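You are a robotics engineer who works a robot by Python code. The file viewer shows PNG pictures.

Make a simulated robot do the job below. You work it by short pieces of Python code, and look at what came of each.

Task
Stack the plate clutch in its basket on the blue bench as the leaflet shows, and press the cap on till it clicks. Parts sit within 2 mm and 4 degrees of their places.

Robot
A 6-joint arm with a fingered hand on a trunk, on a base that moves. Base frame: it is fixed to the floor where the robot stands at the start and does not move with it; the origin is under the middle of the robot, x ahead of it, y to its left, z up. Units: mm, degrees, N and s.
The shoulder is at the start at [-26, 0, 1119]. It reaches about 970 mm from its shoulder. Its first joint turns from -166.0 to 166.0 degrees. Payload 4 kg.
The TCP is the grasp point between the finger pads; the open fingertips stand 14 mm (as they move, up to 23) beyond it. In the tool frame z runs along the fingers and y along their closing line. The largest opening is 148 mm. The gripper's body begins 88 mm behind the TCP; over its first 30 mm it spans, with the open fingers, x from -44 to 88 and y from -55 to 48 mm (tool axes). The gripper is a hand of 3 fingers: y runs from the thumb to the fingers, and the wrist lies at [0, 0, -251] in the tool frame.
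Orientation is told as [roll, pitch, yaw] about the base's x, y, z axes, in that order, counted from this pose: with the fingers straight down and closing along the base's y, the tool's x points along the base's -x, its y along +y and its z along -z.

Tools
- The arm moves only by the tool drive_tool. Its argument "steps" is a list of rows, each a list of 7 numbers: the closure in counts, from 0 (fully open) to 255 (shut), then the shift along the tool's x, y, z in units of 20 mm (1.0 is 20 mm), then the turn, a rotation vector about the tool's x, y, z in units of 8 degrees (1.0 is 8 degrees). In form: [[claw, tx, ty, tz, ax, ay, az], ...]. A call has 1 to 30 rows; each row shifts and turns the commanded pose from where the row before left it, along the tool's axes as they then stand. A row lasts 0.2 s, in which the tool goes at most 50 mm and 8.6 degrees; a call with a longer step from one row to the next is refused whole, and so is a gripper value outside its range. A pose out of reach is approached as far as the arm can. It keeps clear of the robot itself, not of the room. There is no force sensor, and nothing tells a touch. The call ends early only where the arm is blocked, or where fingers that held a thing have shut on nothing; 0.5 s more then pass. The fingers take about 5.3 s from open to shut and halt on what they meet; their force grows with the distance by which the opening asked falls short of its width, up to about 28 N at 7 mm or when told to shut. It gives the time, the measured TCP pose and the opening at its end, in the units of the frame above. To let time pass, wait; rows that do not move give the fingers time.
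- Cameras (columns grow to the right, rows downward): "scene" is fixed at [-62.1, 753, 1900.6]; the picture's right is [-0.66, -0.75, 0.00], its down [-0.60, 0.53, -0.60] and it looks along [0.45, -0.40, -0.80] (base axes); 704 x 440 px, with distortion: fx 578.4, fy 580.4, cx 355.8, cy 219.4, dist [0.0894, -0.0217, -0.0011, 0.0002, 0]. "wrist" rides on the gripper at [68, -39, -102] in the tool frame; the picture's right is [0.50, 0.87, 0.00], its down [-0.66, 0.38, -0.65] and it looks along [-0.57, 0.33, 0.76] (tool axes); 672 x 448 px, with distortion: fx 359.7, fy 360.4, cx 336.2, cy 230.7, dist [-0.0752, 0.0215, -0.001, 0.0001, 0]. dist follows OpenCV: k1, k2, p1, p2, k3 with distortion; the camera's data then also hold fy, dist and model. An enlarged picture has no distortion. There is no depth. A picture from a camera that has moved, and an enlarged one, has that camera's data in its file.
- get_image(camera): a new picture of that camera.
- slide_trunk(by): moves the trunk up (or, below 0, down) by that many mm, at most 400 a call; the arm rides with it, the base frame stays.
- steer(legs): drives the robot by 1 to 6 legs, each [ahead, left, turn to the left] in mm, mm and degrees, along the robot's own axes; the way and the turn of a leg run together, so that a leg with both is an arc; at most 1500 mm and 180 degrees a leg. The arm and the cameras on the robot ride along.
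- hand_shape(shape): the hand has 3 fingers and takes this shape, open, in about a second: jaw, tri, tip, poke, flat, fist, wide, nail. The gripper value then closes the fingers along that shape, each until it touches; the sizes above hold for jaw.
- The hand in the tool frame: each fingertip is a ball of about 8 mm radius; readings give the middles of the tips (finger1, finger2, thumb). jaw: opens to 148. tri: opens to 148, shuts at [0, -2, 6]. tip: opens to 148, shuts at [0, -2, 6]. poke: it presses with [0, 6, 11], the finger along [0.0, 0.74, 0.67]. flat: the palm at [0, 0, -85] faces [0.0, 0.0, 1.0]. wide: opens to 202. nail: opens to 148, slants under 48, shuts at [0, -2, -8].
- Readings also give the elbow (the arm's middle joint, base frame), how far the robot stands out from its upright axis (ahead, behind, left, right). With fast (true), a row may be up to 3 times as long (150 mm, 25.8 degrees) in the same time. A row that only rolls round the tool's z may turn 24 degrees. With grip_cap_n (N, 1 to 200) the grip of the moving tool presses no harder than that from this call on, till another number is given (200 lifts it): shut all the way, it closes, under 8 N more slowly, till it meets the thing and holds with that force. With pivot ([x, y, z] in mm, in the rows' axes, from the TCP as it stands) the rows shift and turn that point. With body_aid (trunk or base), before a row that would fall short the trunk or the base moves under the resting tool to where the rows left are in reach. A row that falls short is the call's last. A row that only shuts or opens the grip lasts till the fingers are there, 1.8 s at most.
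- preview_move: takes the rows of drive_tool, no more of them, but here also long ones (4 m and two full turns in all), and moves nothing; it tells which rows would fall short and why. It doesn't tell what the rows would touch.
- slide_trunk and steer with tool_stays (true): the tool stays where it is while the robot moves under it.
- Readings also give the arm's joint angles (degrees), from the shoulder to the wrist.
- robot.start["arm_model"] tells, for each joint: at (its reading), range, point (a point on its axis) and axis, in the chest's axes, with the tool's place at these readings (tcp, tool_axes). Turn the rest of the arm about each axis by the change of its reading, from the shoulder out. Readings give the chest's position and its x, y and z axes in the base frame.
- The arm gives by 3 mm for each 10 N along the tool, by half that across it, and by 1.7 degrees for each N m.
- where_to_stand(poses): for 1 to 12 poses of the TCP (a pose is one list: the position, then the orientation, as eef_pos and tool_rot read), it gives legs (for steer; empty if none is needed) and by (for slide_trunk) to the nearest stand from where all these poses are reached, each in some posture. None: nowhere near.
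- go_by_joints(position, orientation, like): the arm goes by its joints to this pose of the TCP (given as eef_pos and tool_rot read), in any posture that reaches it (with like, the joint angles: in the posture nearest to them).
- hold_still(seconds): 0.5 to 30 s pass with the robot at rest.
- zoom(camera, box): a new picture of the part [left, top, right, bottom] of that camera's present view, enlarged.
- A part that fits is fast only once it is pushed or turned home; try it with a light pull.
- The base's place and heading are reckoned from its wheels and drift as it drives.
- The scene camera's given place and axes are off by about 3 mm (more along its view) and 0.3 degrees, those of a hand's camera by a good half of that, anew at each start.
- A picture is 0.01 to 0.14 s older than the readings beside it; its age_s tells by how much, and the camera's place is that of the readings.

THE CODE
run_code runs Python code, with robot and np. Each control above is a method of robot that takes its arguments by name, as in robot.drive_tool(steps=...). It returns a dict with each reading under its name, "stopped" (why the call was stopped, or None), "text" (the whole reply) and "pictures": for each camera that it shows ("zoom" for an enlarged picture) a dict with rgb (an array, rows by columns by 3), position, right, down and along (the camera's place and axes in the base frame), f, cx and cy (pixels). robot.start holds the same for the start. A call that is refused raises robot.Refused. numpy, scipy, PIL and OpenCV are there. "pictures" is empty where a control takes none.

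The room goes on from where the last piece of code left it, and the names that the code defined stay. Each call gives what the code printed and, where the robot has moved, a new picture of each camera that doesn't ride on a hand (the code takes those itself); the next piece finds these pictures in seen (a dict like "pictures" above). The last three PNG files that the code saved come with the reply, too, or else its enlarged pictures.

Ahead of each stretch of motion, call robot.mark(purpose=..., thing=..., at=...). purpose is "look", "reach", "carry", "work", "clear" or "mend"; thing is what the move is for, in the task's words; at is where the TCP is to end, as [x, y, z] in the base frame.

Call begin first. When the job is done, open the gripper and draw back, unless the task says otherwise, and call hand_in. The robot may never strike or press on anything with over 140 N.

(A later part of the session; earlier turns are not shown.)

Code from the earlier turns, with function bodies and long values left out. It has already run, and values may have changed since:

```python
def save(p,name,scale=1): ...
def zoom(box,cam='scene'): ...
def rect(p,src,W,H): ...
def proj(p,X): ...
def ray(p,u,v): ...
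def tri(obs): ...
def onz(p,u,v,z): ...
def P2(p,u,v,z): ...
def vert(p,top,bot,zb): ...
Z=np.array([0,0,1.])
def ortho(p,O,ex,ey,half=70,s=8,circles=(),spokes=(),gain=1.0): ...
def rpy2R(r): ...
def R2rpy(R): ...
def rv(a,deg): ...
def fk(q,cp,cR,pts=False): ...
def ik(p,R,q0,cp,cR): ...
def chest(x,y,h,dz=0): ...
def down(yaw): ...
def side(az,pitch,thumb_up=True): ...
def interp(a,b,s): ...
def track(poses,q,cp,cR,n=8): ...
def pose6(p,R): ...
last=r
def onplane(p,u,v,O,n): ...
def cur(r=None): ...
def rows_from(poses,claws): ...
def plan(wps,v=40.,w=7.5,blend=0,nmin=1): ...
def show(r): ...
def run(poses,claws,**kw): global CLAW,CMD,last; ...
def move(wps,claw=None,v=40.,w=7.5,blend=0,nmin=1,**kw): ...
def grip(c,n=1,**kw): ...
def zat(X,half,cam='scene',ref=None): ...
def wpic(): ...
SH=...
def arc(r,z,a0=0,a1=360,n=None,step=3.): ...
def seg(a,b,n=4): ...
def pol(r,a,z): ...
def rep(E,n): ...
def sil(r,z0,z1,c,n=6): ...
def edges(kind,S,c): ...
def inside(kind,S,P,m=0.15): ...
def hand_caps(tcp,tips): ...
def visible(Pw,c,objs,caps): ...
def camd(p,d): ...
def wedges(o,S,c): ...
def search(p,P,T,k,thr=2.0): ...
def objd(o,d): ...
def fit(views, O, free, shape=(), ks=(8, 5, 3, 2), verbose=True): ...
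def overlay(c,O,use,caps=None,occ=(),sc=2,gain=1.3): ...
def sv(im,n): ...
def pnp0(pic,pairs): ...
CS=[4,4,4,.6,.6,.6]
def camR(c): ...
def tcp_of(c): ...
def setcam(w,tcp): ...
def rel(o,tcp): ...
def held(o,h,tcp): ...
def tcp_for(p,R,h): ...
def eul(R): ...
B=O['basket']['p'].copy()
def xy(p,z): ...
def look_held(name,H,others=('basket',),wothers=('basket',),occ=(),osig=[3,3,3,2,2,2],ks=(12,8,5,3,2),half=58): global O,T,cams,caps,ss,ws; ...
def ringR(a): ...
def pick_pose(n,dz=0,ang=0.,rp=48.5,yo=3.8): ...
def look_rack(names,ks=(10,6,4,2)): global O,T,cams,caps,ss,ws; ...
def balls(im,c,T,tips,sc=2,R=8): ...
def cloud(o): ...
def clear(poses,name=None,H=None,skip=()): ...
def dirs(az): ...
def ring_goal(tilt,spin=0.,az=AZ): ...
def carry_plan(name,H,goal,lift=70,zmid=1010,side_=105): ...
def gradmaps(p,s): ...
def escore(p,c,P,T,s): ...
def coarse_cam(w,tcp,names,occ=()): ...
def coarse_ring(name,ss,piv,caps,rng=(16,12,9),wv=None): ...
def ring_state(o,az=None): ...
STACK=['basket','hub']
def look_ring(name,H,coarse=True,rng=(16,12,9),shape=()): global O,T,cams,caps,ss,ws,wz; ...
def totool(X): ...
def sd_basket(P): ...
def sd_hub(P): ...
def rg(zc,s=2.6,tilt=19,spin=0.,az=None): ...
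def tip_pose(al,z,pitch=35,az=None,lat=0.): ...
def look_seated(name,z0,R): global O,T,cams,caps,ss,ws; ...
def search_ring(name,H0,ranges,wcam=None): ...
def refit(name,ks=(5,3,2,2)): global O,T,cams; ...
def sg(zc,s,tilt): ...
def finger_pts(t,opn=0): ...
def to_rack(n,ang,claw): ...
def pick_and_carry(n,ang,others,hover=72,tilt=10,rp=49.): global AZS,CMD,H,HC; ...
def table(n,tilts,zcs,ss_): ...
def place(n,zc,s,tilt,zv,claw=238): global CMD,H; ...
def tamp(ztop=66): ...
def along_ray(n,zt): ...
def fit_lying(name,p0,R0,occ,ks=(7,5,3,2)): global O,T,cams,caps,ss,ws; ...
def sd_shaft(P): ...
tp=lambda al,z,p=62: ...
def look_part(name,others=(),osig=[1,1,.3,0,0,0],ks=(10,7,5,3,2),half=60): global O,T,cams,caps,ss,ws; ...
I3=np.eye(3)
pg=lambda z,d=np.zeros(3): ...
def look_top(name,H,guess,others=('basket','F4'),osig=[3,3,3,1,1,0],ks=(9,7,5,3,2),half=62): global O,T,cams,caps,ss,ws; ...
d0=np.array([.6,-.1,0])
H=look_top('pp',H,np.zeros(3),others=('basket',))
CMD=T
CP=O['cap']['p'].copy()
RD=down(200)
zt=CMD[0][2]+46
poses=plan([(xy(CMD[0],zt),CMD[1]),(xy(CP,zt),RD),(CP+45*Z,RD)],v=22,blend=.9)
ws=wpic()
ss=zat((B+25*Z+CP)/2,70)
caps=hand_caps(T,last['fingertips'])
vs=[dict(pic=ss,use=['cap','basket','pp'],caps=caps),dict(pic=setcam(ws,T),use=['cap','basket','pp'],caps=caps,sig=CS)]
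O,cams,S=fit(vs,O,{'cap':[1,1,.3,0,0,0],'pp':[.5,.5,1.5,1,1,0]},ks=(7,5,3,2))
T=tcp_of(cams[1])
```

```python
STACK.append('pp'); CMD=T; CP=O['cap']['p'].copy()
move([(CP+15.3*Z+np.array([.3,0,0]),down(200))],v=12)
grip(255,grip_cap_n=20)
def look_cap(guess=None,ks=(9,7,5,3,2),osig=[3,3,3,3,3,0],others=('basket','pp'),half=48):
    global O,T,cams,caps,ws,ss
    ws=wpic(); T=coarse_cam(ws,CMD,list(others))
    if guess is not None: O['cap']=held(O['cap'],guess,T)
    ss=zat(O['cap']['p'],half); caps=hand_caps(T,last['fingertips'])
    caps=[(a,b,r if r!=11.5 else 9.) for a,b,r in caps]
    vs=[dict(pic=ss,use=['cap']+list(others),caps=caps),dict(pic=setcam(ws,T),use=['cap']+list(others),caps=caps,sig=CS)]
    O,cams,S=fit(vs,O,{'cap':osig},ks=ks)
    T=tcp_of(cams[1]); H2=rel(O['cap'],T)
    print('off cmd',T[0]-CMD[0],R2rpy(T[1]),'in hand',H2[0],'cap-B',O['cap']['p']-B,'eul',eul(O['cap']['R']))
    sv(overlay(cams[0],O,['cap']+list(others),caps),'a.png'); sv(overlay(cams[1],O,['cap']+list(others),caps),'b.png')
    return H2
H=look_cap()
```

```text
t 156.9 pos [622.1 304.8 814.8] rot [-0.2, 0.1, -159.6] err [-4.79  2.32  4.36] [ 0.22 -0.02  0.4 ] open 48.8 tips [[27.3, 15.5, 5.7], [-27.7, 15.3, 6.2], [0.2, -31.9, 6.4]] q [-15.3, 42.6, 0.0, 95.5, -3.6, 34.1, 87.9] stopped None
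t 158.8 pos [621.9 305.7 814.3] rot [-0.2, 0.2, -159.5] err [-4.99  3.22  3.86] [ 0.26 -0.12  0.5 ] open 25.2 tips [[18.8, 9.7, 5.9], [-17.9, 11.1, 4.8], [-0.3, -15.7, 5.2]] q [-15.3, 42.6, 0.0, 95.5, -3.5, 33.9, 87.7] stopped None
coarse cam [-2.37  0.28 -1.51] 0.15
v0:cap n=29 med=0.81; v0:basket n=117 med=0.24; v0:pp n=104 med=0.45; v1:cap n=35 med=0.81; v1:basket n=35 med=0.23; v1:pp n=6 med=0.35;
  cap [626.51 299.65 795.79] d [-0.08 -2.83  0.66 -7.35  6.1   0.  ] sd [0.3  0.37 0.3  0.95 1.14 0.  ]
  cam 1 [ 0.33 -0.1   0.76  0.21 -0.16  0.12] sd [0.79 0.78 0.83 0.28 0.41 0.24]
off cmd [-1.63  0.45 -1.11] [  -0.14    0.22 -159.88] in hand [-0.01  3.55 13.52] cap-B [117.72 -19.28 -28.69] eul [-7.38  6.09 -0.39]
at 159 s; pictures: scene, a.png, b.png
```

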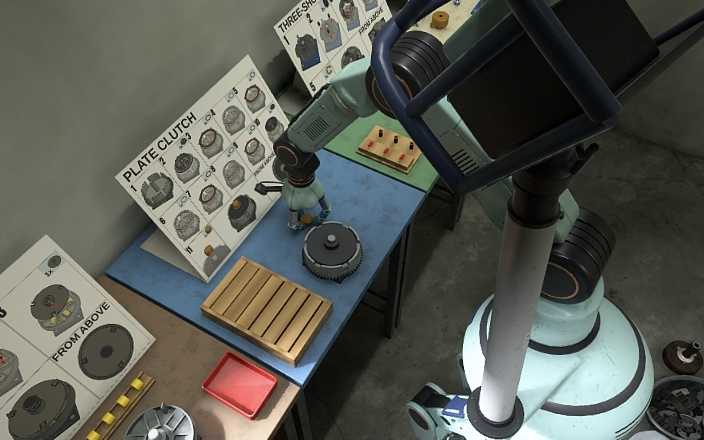

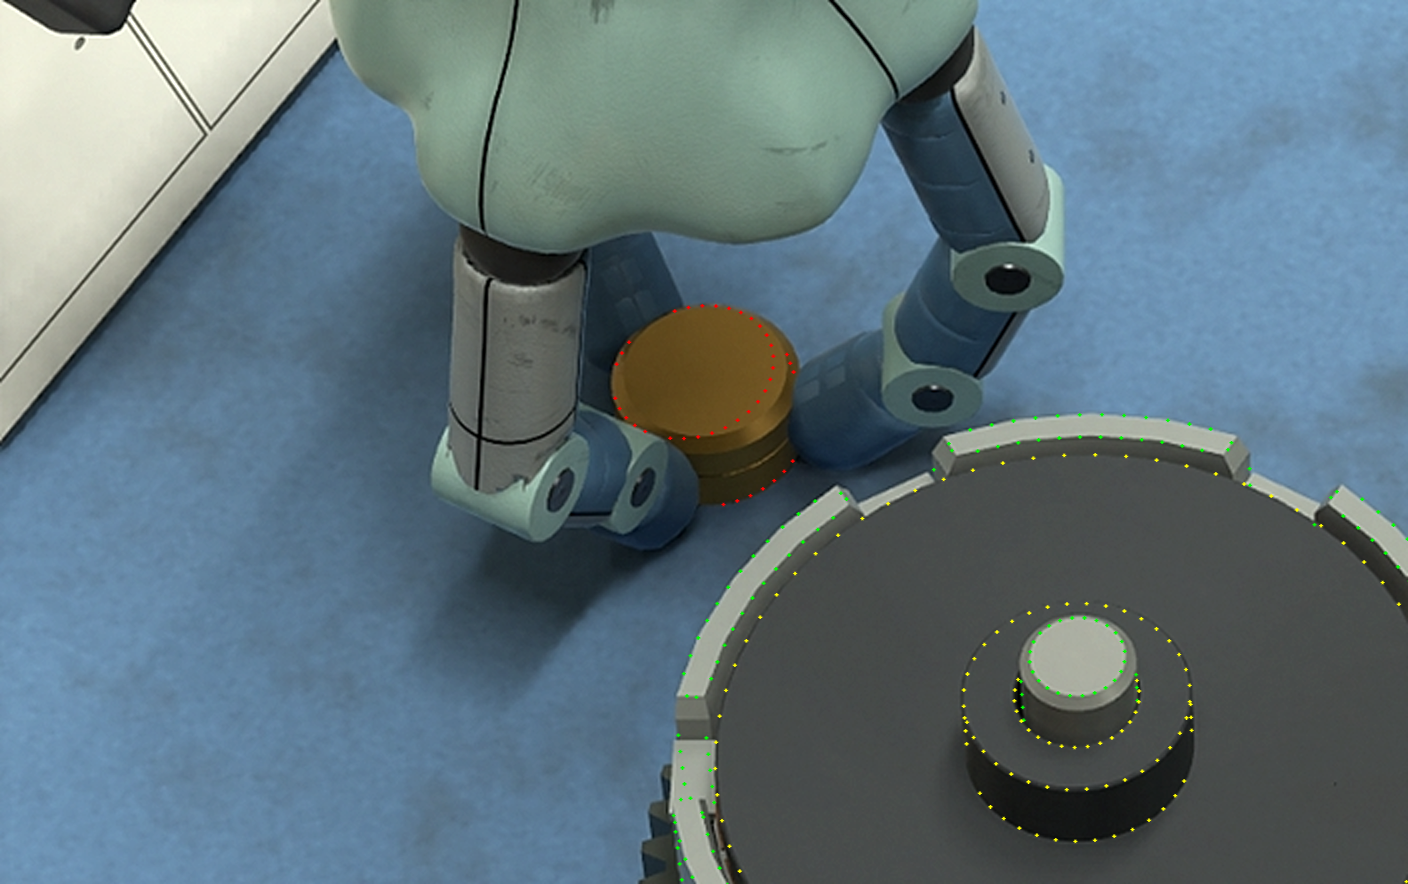

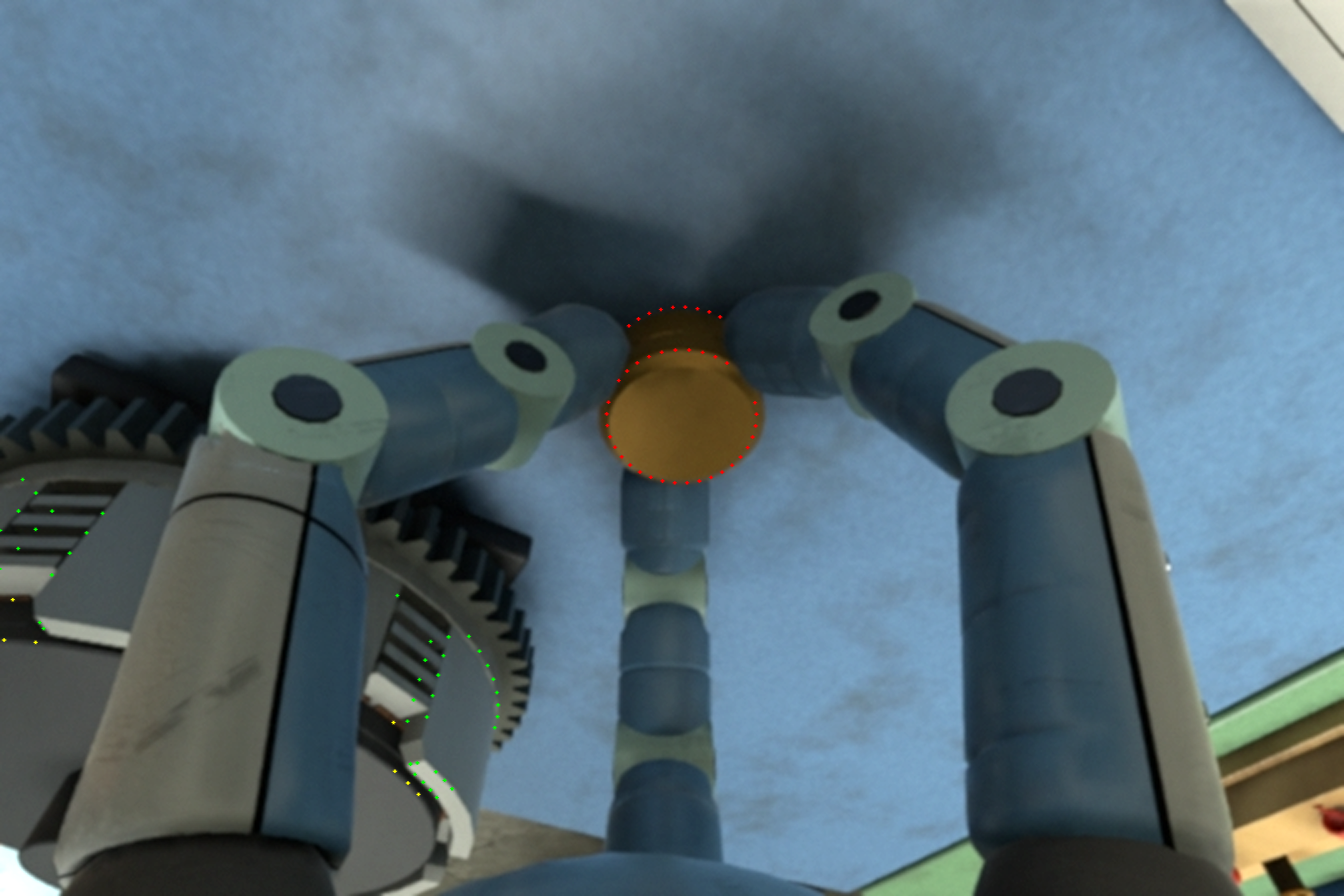

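```python
edges0=edges
SH['cc']=14.5; SH['cs']=8.0
def edges(kind,S,c):
    if kind=='cap':
        a=np.degrees(np.arctan2(c[1],c[0]))
        return np.vstack([arc(S['cr'],S['cH'],a-100,a+100,22),arc(S['cR'],S['cc'],n=48),arc(S['cR'],0,a-75,a+75,22),sil(S['cR'],0,S['cH']-2,c,5)])
    return edges0(kind,S,c)
def refit_cap(ks=(4,3,2,2),osig=[3,3,3,4,4,0],others=('basket','pp'),shape=()):
    global O,T,cams
    o=O['cap']; cs=[ss,setcam(ws,T)]; pics=[ss,ws]; D=[]
    for c in cs:
        P,Tn=wedges(o,SH,c['position']); v=visible(P,c['position'],[],caps); D.append((P[v],Tn[v]))
    G=np.mgrid[-3:3.1:.5,-3:3.1:.5,-3:3.1:.5].reshape(3,-1).T
    sc=[sum(escore(p,c,P+g,Tn,1.2) for p,c,(P,Tn) in zip(pics,cs,D)) for g in G]; g=G[int(np.argmax(sc))]; print('coarse cap',g,max(sc))
    O['cap']=dict(o,p=o['p']+g)
    vs=[dict(pic=ss,use=['cap']+list(others),caps=caps),dict(pic=setcam(ws,T),use=['cap']+list(others),caps=caps,sig=CS)]
    O,cams,S=fit(vs,O,{'cap':osig},ks=ks,shape=shape); SH.update(S)
    T=tcp_of(cams[1]); H2=rel(O['cap'],T)
    print('off cmd',T[0]-CMD[0],R2rpy(T[1]),'in hand',H2[0],'cap-B',O['cap']['p']-B,'eul',eul(O['cap']['R']))
    sv(overlay(cams[0],O,['cap']+list(others),caps),'a.png'); sv(overlay(cams[1],O,['cap']+list(others),caps),'b.png')
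    return H2
O['cap']=dict(O['cap'],p=CP+np.array([0,-1.5,0]),R=I3)
H=refit_cap()
```

```text
coarse cap [ 0.5 -0.5  0.5] 1.068070878574623
v0:cap n=64 med=0.40; v0:basket n=117 med=0.24; v0:pp n=104 med=0.45; v1:cap n=64 med=0.37; v1:basket n=34 med=0.38; v1:pp n=6 med=0.31;
  cap [627.15 300.36 795.23] d [ 0.06 -0.13 -0.41  0.83  0.55  0.  ] sd [0.19 0.21 0.25 0.58 0.57 0.  ]
  cam 1 [-0.41  0.54  0.94 -0.01 -0.39  0.21] sd [0.77 0.7  0.78 0.28 0.38 0.21]
off cmd [-1.13  0.79 -0.5 ] [   0.01    0.58 -159.67] in hand [ 0.14  3.21 14.71] cap-B [118.36 -18.57 -29.26] eul [0.83 0.55 0.  ]
at 159 s; pictures: a.png, b.png
```

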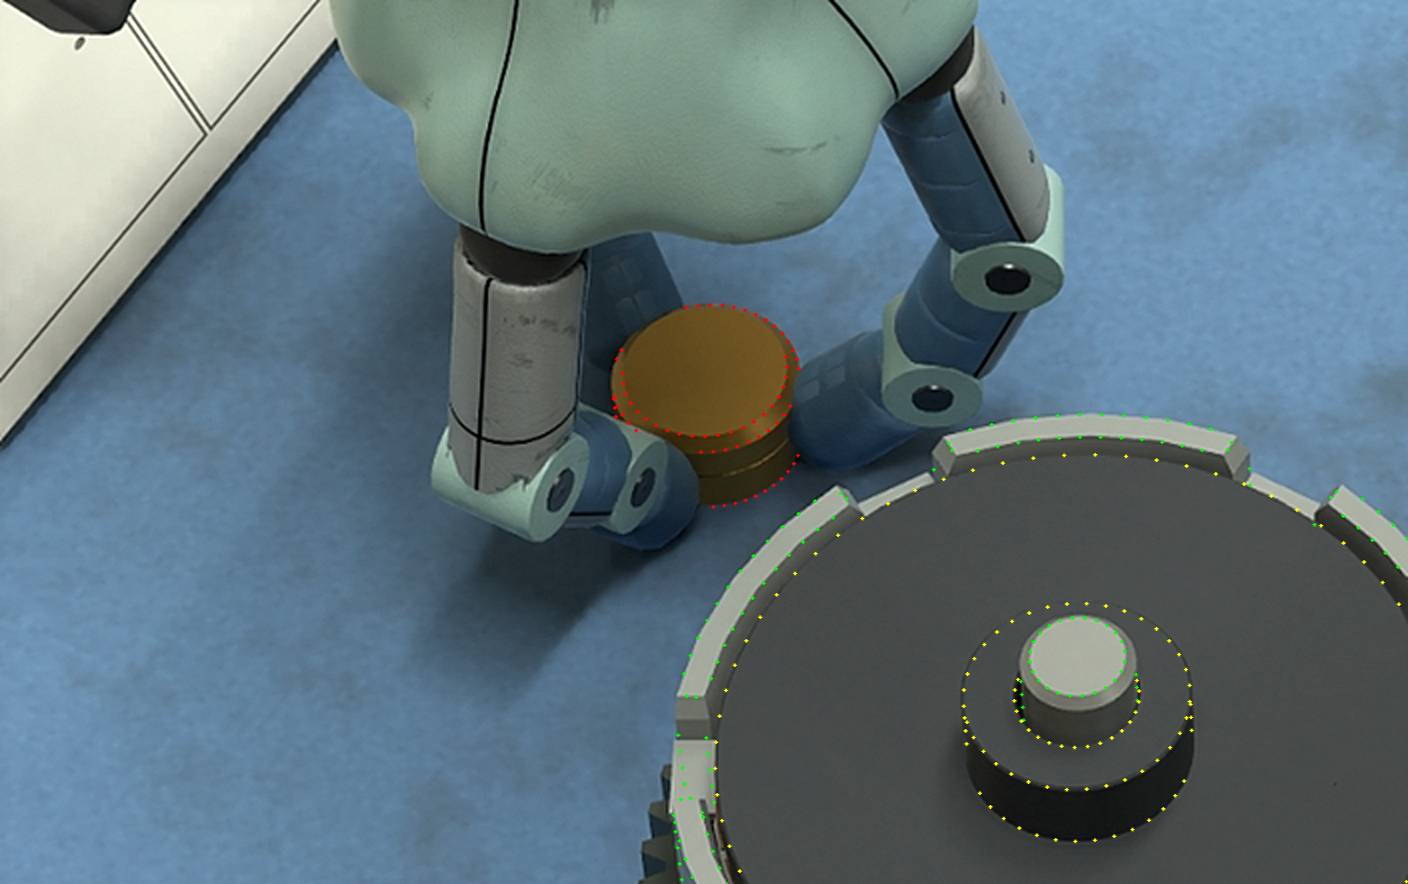

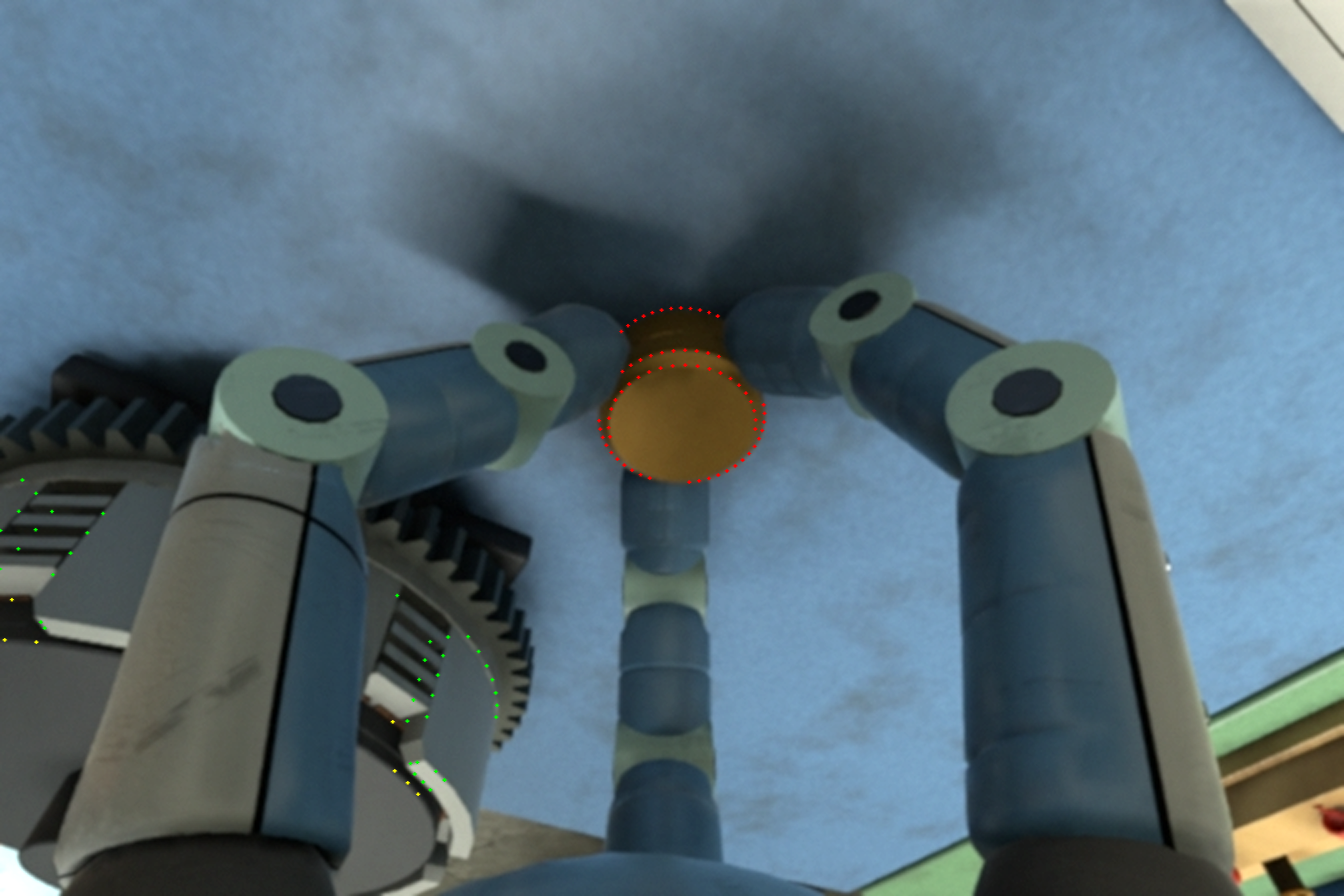

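```python
CMD=T; O['cap']=dict(O['cap'],R=I3); H=rel(O['cap'],T)
RCAP=rv(Z,-20)
cg=lambda z,d=np.zeros(3): tcp_for(B+z*Z+d,RCAP,H)
robot.mark(purpose='carry',thing='cap',at=[float(x) for x in cg(44)[0].round()])
g=cg(61,np.array([.7,-.3,0])); top=cg(76)
poses=plan([(CMD[0]+55*Z,CMD[1]),(xy(CMD[0]*.75+g[0]*.25,top[0][2]),interp(CMD,g,.3)[1]),top,g],v=24,blend=1.1)
clear(poses,'cap',H)
run(poses,[255]*(len(poses)-1))
def look_cap(H,half=48,**kw):
    global O,T,cams,caps,ws,ss
    ws=wpic(); T=coarse_cam(ws,CMD,['basket','pp'])
    O['cap']=held(O['cap'],H,T)
    ss=zat(B+42*Z,half); caps=hand_caps(T,last['fingertips'])
    caps=[(a,b,r if r!=11.5 else 9.5) for a,b,r in caps]
    return refit_cap(**kw)
H1=look_cap(H)
```

```text
11 44F1/26basket 43F1/27basket 42F4/28basket 42basket/31basket 47basket/33basket 49basket/38basket 47basket/38basket 38basket/25basket 25basket/19basket 18basket/17basket 12basket/10basket
t 161.5 pos [507.7 324.7 905.2] rot [0.3, -0.1, -179.6] err [-1.49  2.86  5.01] [-0.3   0.68  0.07] open 25.1 tips [[17.9, 11.9, 4.9], [-17.9, 11.1, 4.8], [-0.3, -15.7, 5.2]] q [-22.6, 22.4, 0.0, 117.7, -6.1, 32.9, 117.3] stopped None
coarse cam [ 0.15  1.24 -0.65] 0.41
coarse cap [0. 0. 1.] 0.9569444938798966
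v0:cap n=62 med=0.21; v0:basket n=160 med=0.32; v0:pp n=110 med=0.42; v1:cap n=63 med=0.21; v1:basket n=130 med=0.30; v1:pp n=102 med=0.48;
  cap [509.59 320.07 886.08] d [-0.06  0.2   0.25  0.13  0.26  0.  ] sd [0.17 0.18 0.21 0.53 0.5  0.  ]
  cam 1 [ 1.58  0.93  0.5  -0.29  0.59 -0.22] sd [0.53 0.37 0.31 0.12 0.19 0.13]
off cmd [0.53 1.92 0.74] [   0.3    -0.01 -179.89] in hand [-0.13  3.61 14.87] cap-B [ 0.8   1.14 61.6 ] eul [  0.03   0.29 -20.  ]
at 161 s; pictures: scene, a.png, b.png
```

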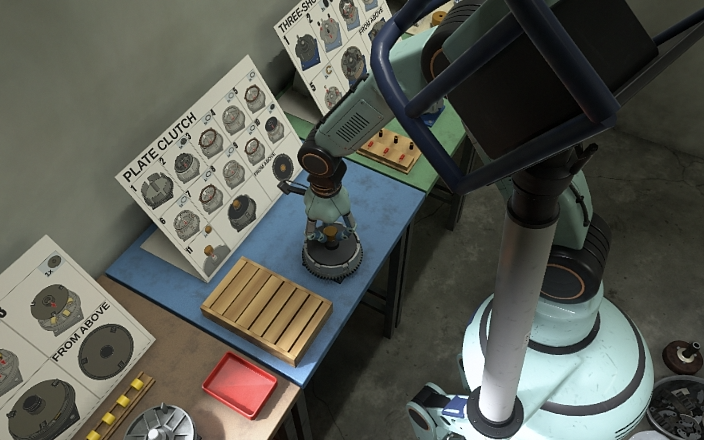

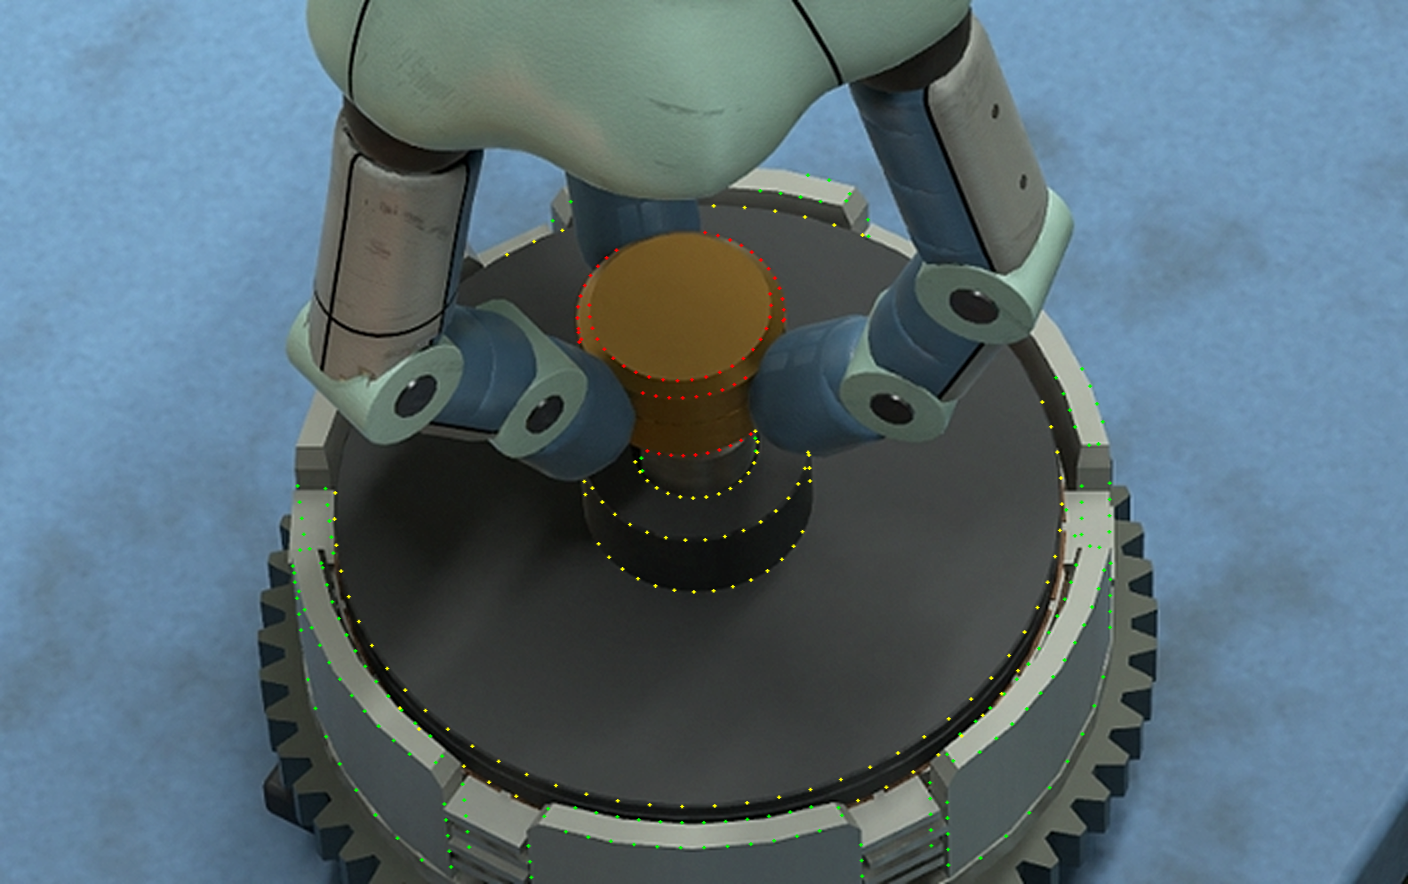

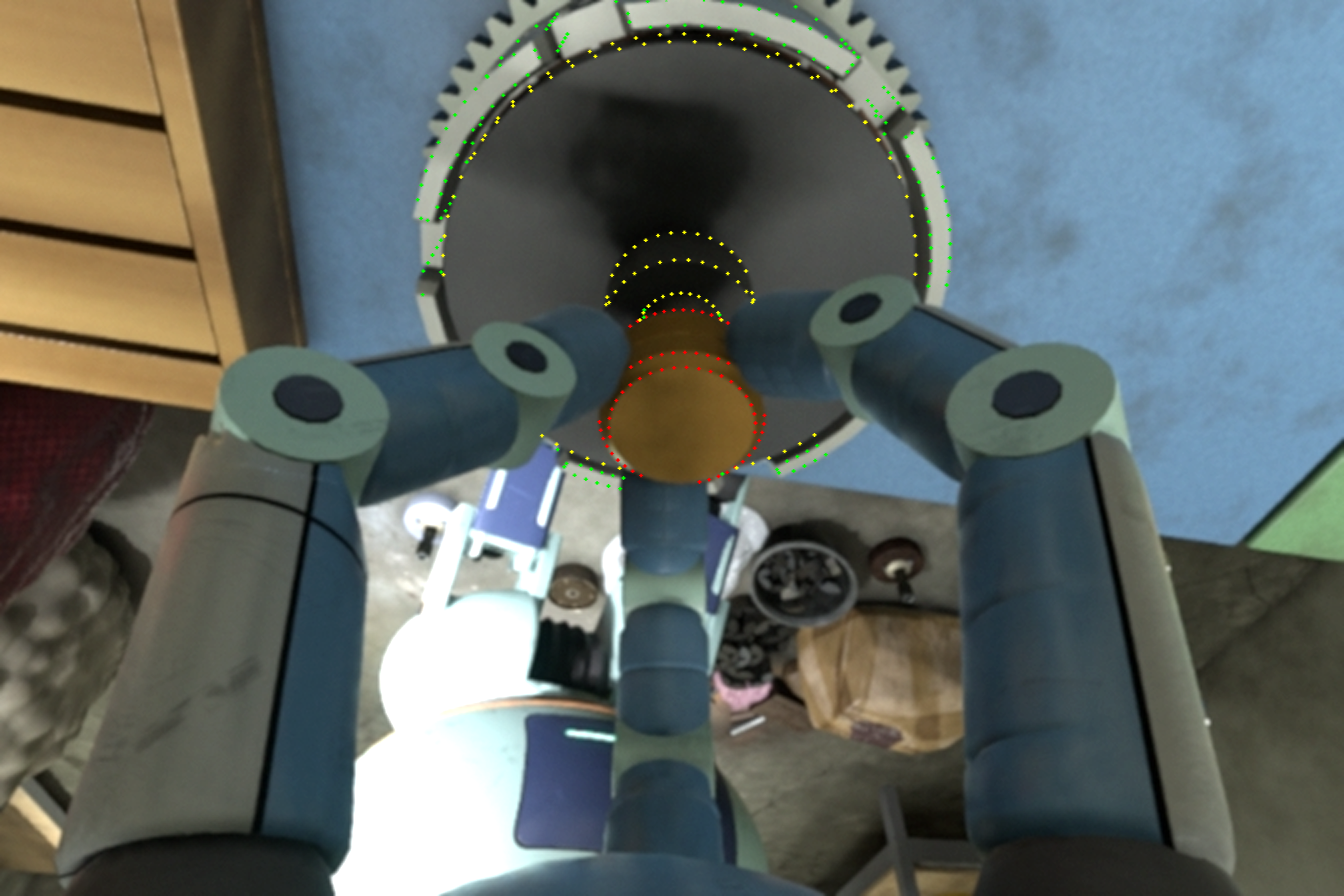

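```python
H=H1; CMD=T
d0=np.array([.2,0,0])
move([cg(55,d0),cg(48,d0)],v=5)
H1=look_cap(H)
```

```text
t 162.7 pos [505.2 323.1 891.3] rot [0.2, 0.4, -179.6] err [-3.85  0.45  3.98] [ 0.23 -0.14  0.29] open 25.3 tips [[19.0, 11.4, 5.8], [-17.9, 11.1, 4.8], [-0.3, -15.7, 5.2]] q [-22.4, 23.7, 0.0, 118.6, -6.7, 30.2, 117.8] stopped None
coarse cam [-0.66 -0.37  0.65] 0.42
coarse cap [0. 0. 0.] 1.1336636494495091
v0:cap n=57 med=0.22; v0:basket n=143 med=0.33; v0:pp n=78 med=0.45; v1:cap n=58 med=0.22; v1:basket n=126 med=0.23; v1:pp n=84 med=0.38;
  cap [508.85 318.14 872.44] d [ 0.52 -0.41 -0.7   0.18 -0.06  0.  ] sd [0.15 0.17 0.18 0.58 0.51 0.  ]
  cam 1 [ 0.16 -0.94 -0.29  0.23 -0.08 -0.  ] sd [0.47 0.4  0.3  0.14 0.19 0.12]
off cmd [-0.35 -0.89  0.12] [   0.2     0.33 -179.9 ] in hand [ 0.06  3.57 15.02] cap-B [ 0.06 -0.79 47.95] eul [  0.19   0.01 -20.  ]
at 163 s; pictures: scene, a.png, b.png
```

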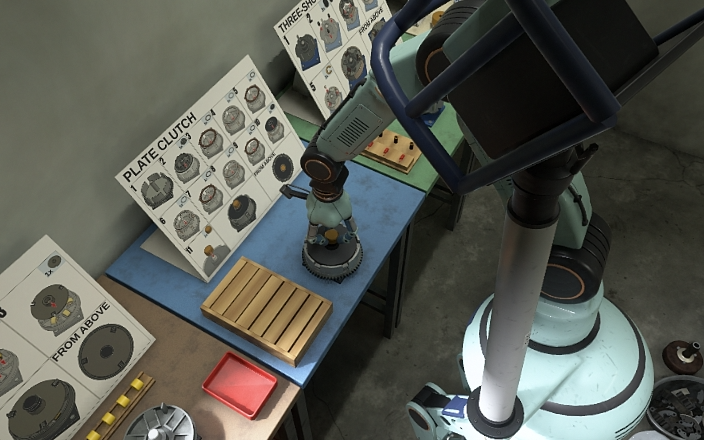

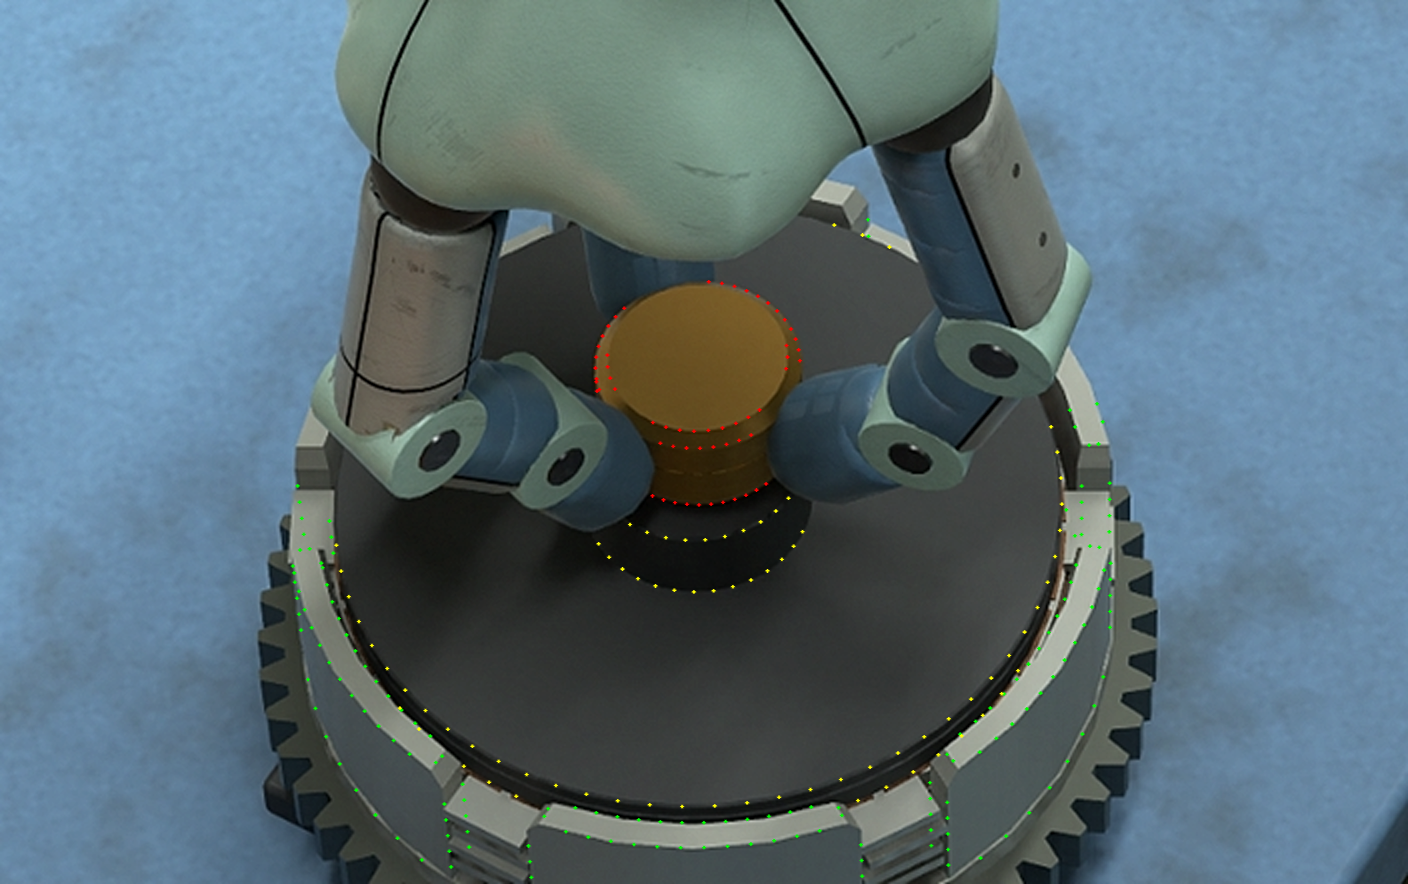

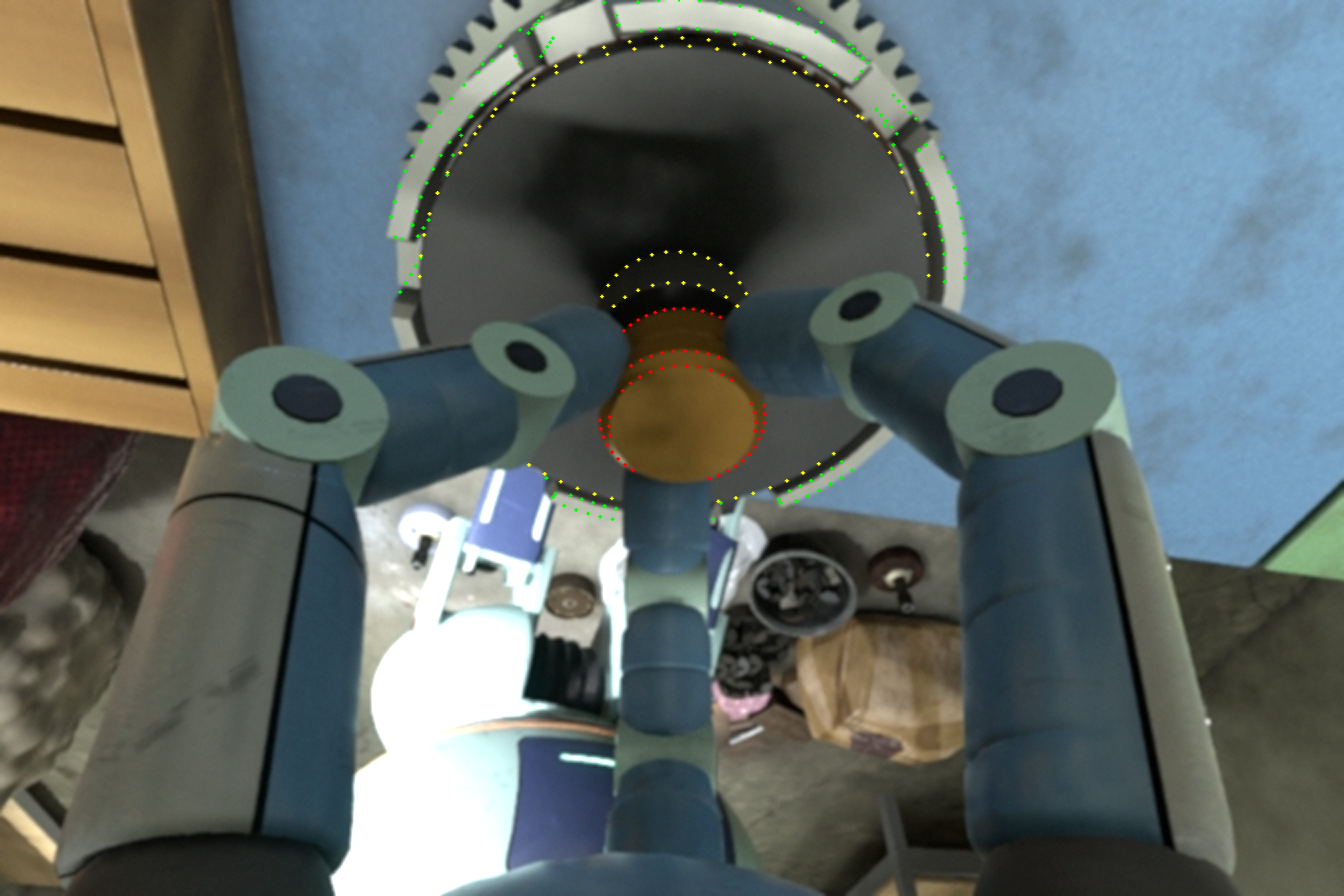

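```python
H=H1; CMD=T; T48=T; z48=last['eef_pos'][2]
cz=lambda z:(T48[0]+np.array([.1,.6,z-47.95]),T48[1])
robot.mark(purpose='work',thing='cap',at=[float(x) for x in cz(44)[0].round()])
move([cz(34.5)],v=2.5)
def look_cap2(H,**kw):
    global CMD
    keep=CMD; CMD=(xy(keep[0],T48[0][2]+last['eef_pos'][2]-z48),keep[1])
    print('give',round(CMD[0][2]-keep[0][2],2))
    try: return look_cap(H,**kw)
    finally: CMD=keep
H1=look_cap2(H)
```

```text
t 164.7 pos [507.  324.4 883.8] rot [0.3, 0.5, -179.5] err [-1.8   2.04  9.81] [-0.1  -0.17  0.39] open 26.5 tips [[18.9, 10.5, 4.2], [-18.2, 9.7, 4.5], [-0.3, -15.7, 5.2]] q [-22.5, 24.8, 0.0, 118.4, -7.0, 29.3, 118.1] stopped None
give 5.95
coarse cam [0. 0. 0.] 0.45
coarse cap [0. 0. 3.] 1.0590740356478106
v0:cap n=71 med=0.41; v0:basket n=136 med=0.32; v0:pp n=67 med=0.62; v1:cap n=67 med=0.21; v1:basket n=138 med=0.32; v1:pp n=83 med=0.48;
  cap [508.81 318.77 868.54] d [-0.14  0.03  0.61 -0.52  0.2   0.  ] sd [0.15 0.17 0.17 0.54 0.48 0.  ]
  cam 1 [-0.12  0.28  0.62 -0.02 -0.13  0.03] sd [0.41 0.36 0.3  0.13 0.17 0.12]
off cmd [0.13 0.21 0.49] [   0.22    0.46 -179.87] in hand [-0.22  3.76 11.9 ] cap-B [ 0.02 -0.16 44.06] eul [ -0.37   0.02 -20.  ]
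at 165 s; pictures: scene, a.png, b.png
```

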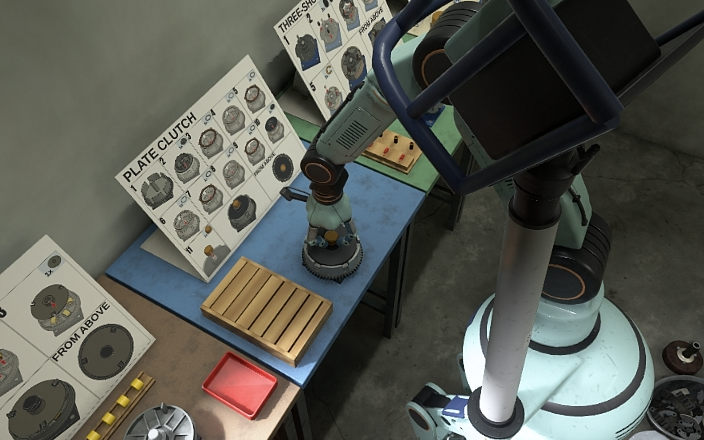

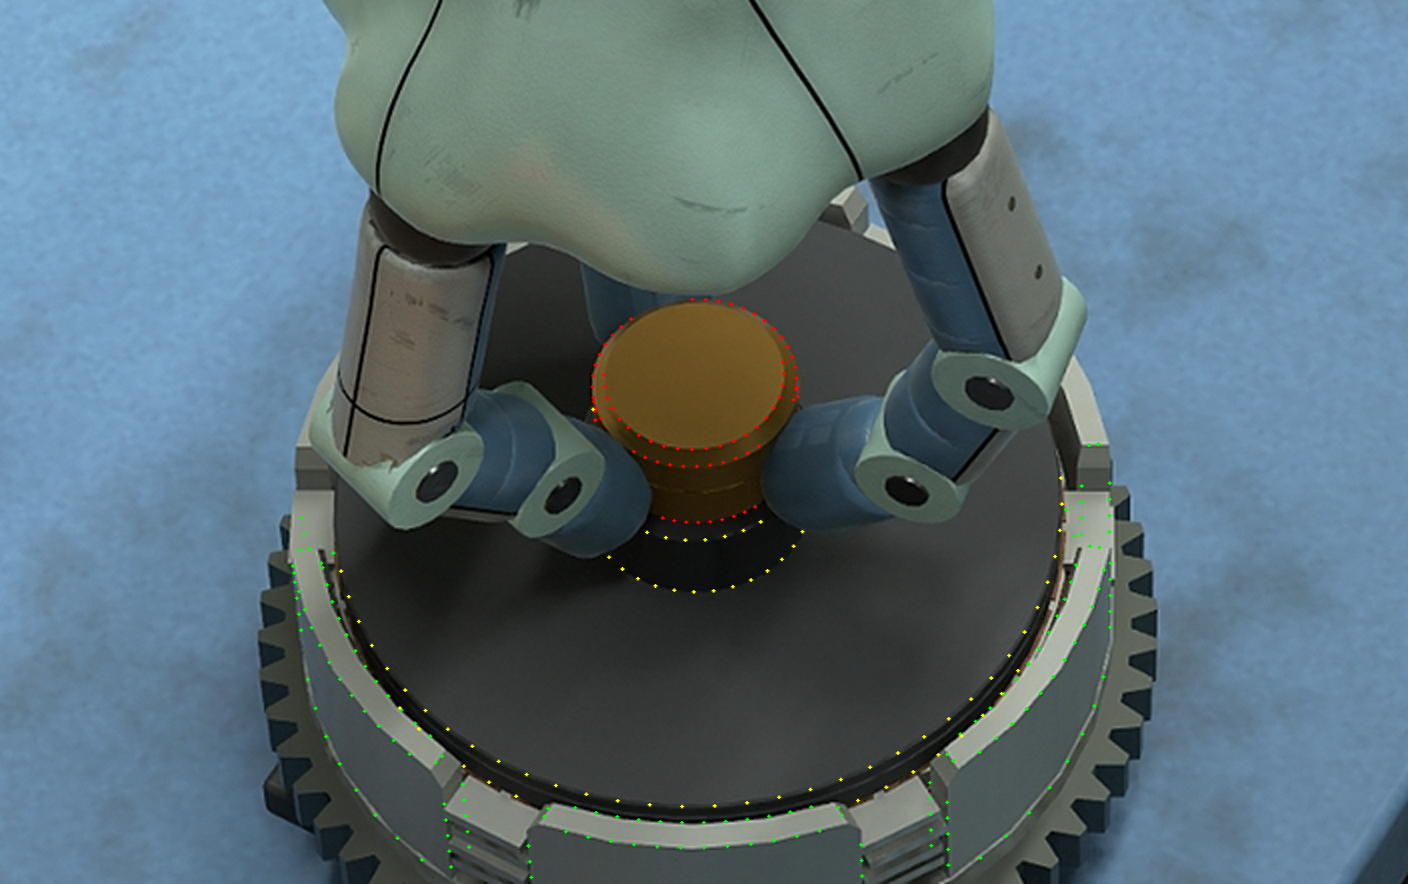

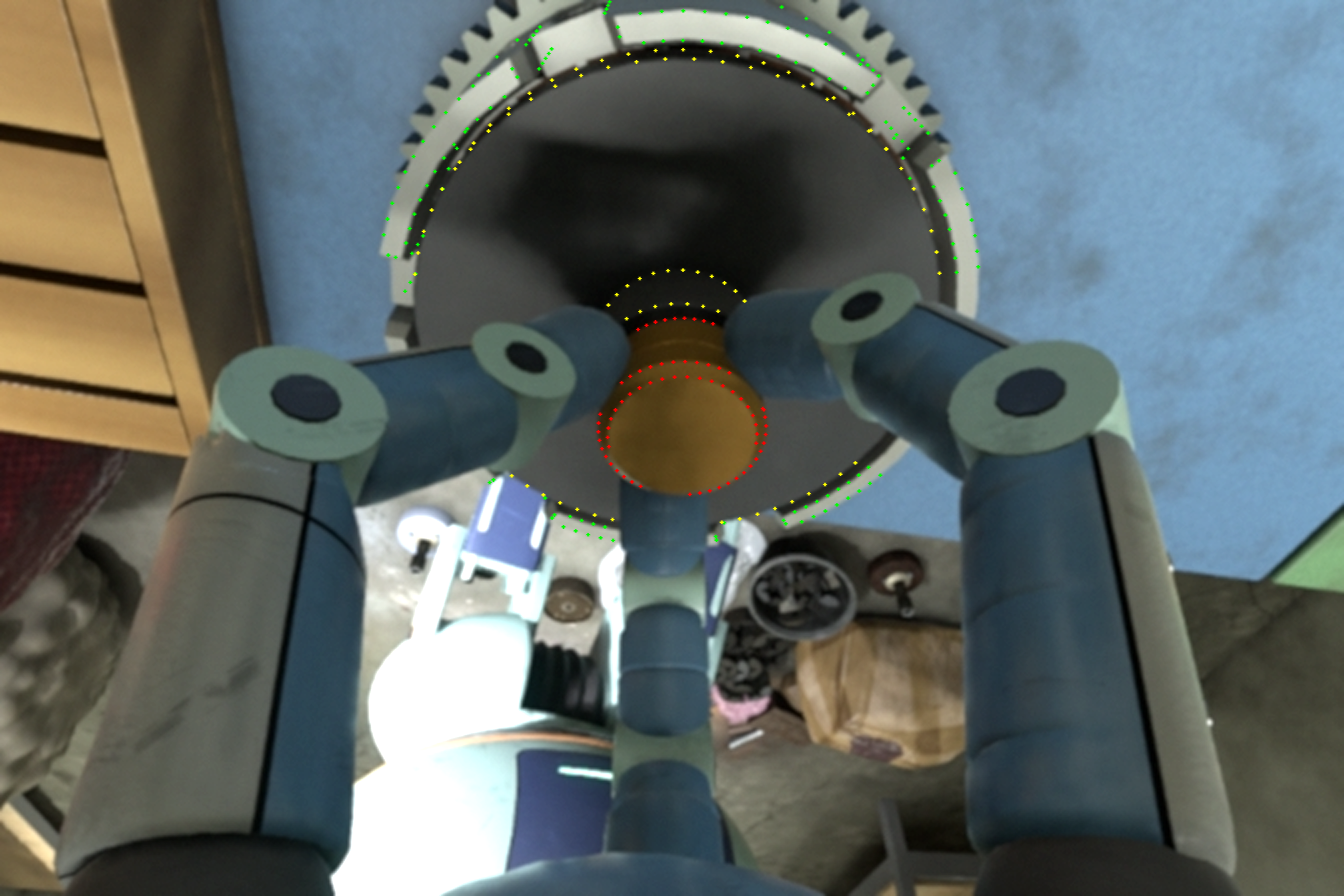

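```python
H=H1; s_press=ss
robot.mark(purpose='work',thing='cap',at=[float(x) for x in cz(44.3)[0].round()])
move([cz(44.3)],v=3)
H1=look_cap2((H[0]+np.array([0,0,1.]),H[1]))
```

```text
t 166.0 pos [505.6 323.6 887. ] rot [0.4, 0.3, -179.7] err [-3.2   1.24  3.21] [-0.2   0.03  0.19] open 25.5 tips [[18.2, 9.0, 6.0], [-17.8, 9.8, 4.0], [-0.3, -15.7, 5.2]] q [-22.5, 24.4, 0.0, 118.6, -6.9, 29.7, 118.0] stopped None
give -0.65
coarse cam [0. 0. 0.] 0.42
coarse cap [ 0.   0.  -1.5] 1.0593795741164551
v0:cap n=57 med=0.28; v0:basket n=137 med=0.33; v0:pp n=71 med=0.45; v1:cap n=54 med=0.23; v1:basket n=134 med=0.27; v1:pp n=81 med=0.43;
  cap [508.81 318.79 868.62] d [ 0.15  0.23 -0.13  0.05 -0.1   0.  ] sd [0.16 0.17 0.17 0.58 0.55 0.  ]
  cam 1 [ 0.02  0.08 -1.02  0.   -0.03  0.  ] sd [0.43 0.38 0.3  0.14 0.18 0.11]
off cmd [ 0.08  0.08 -1.06] [   0.19    0.37 -179.89] in hand [-0.16  3.61 13.48] cap-B [ 0.01 -0.14 44.13] eul [ -0.31   0.06 -20.03]
at 166 s; pictures: scene, a.png, b.png
```

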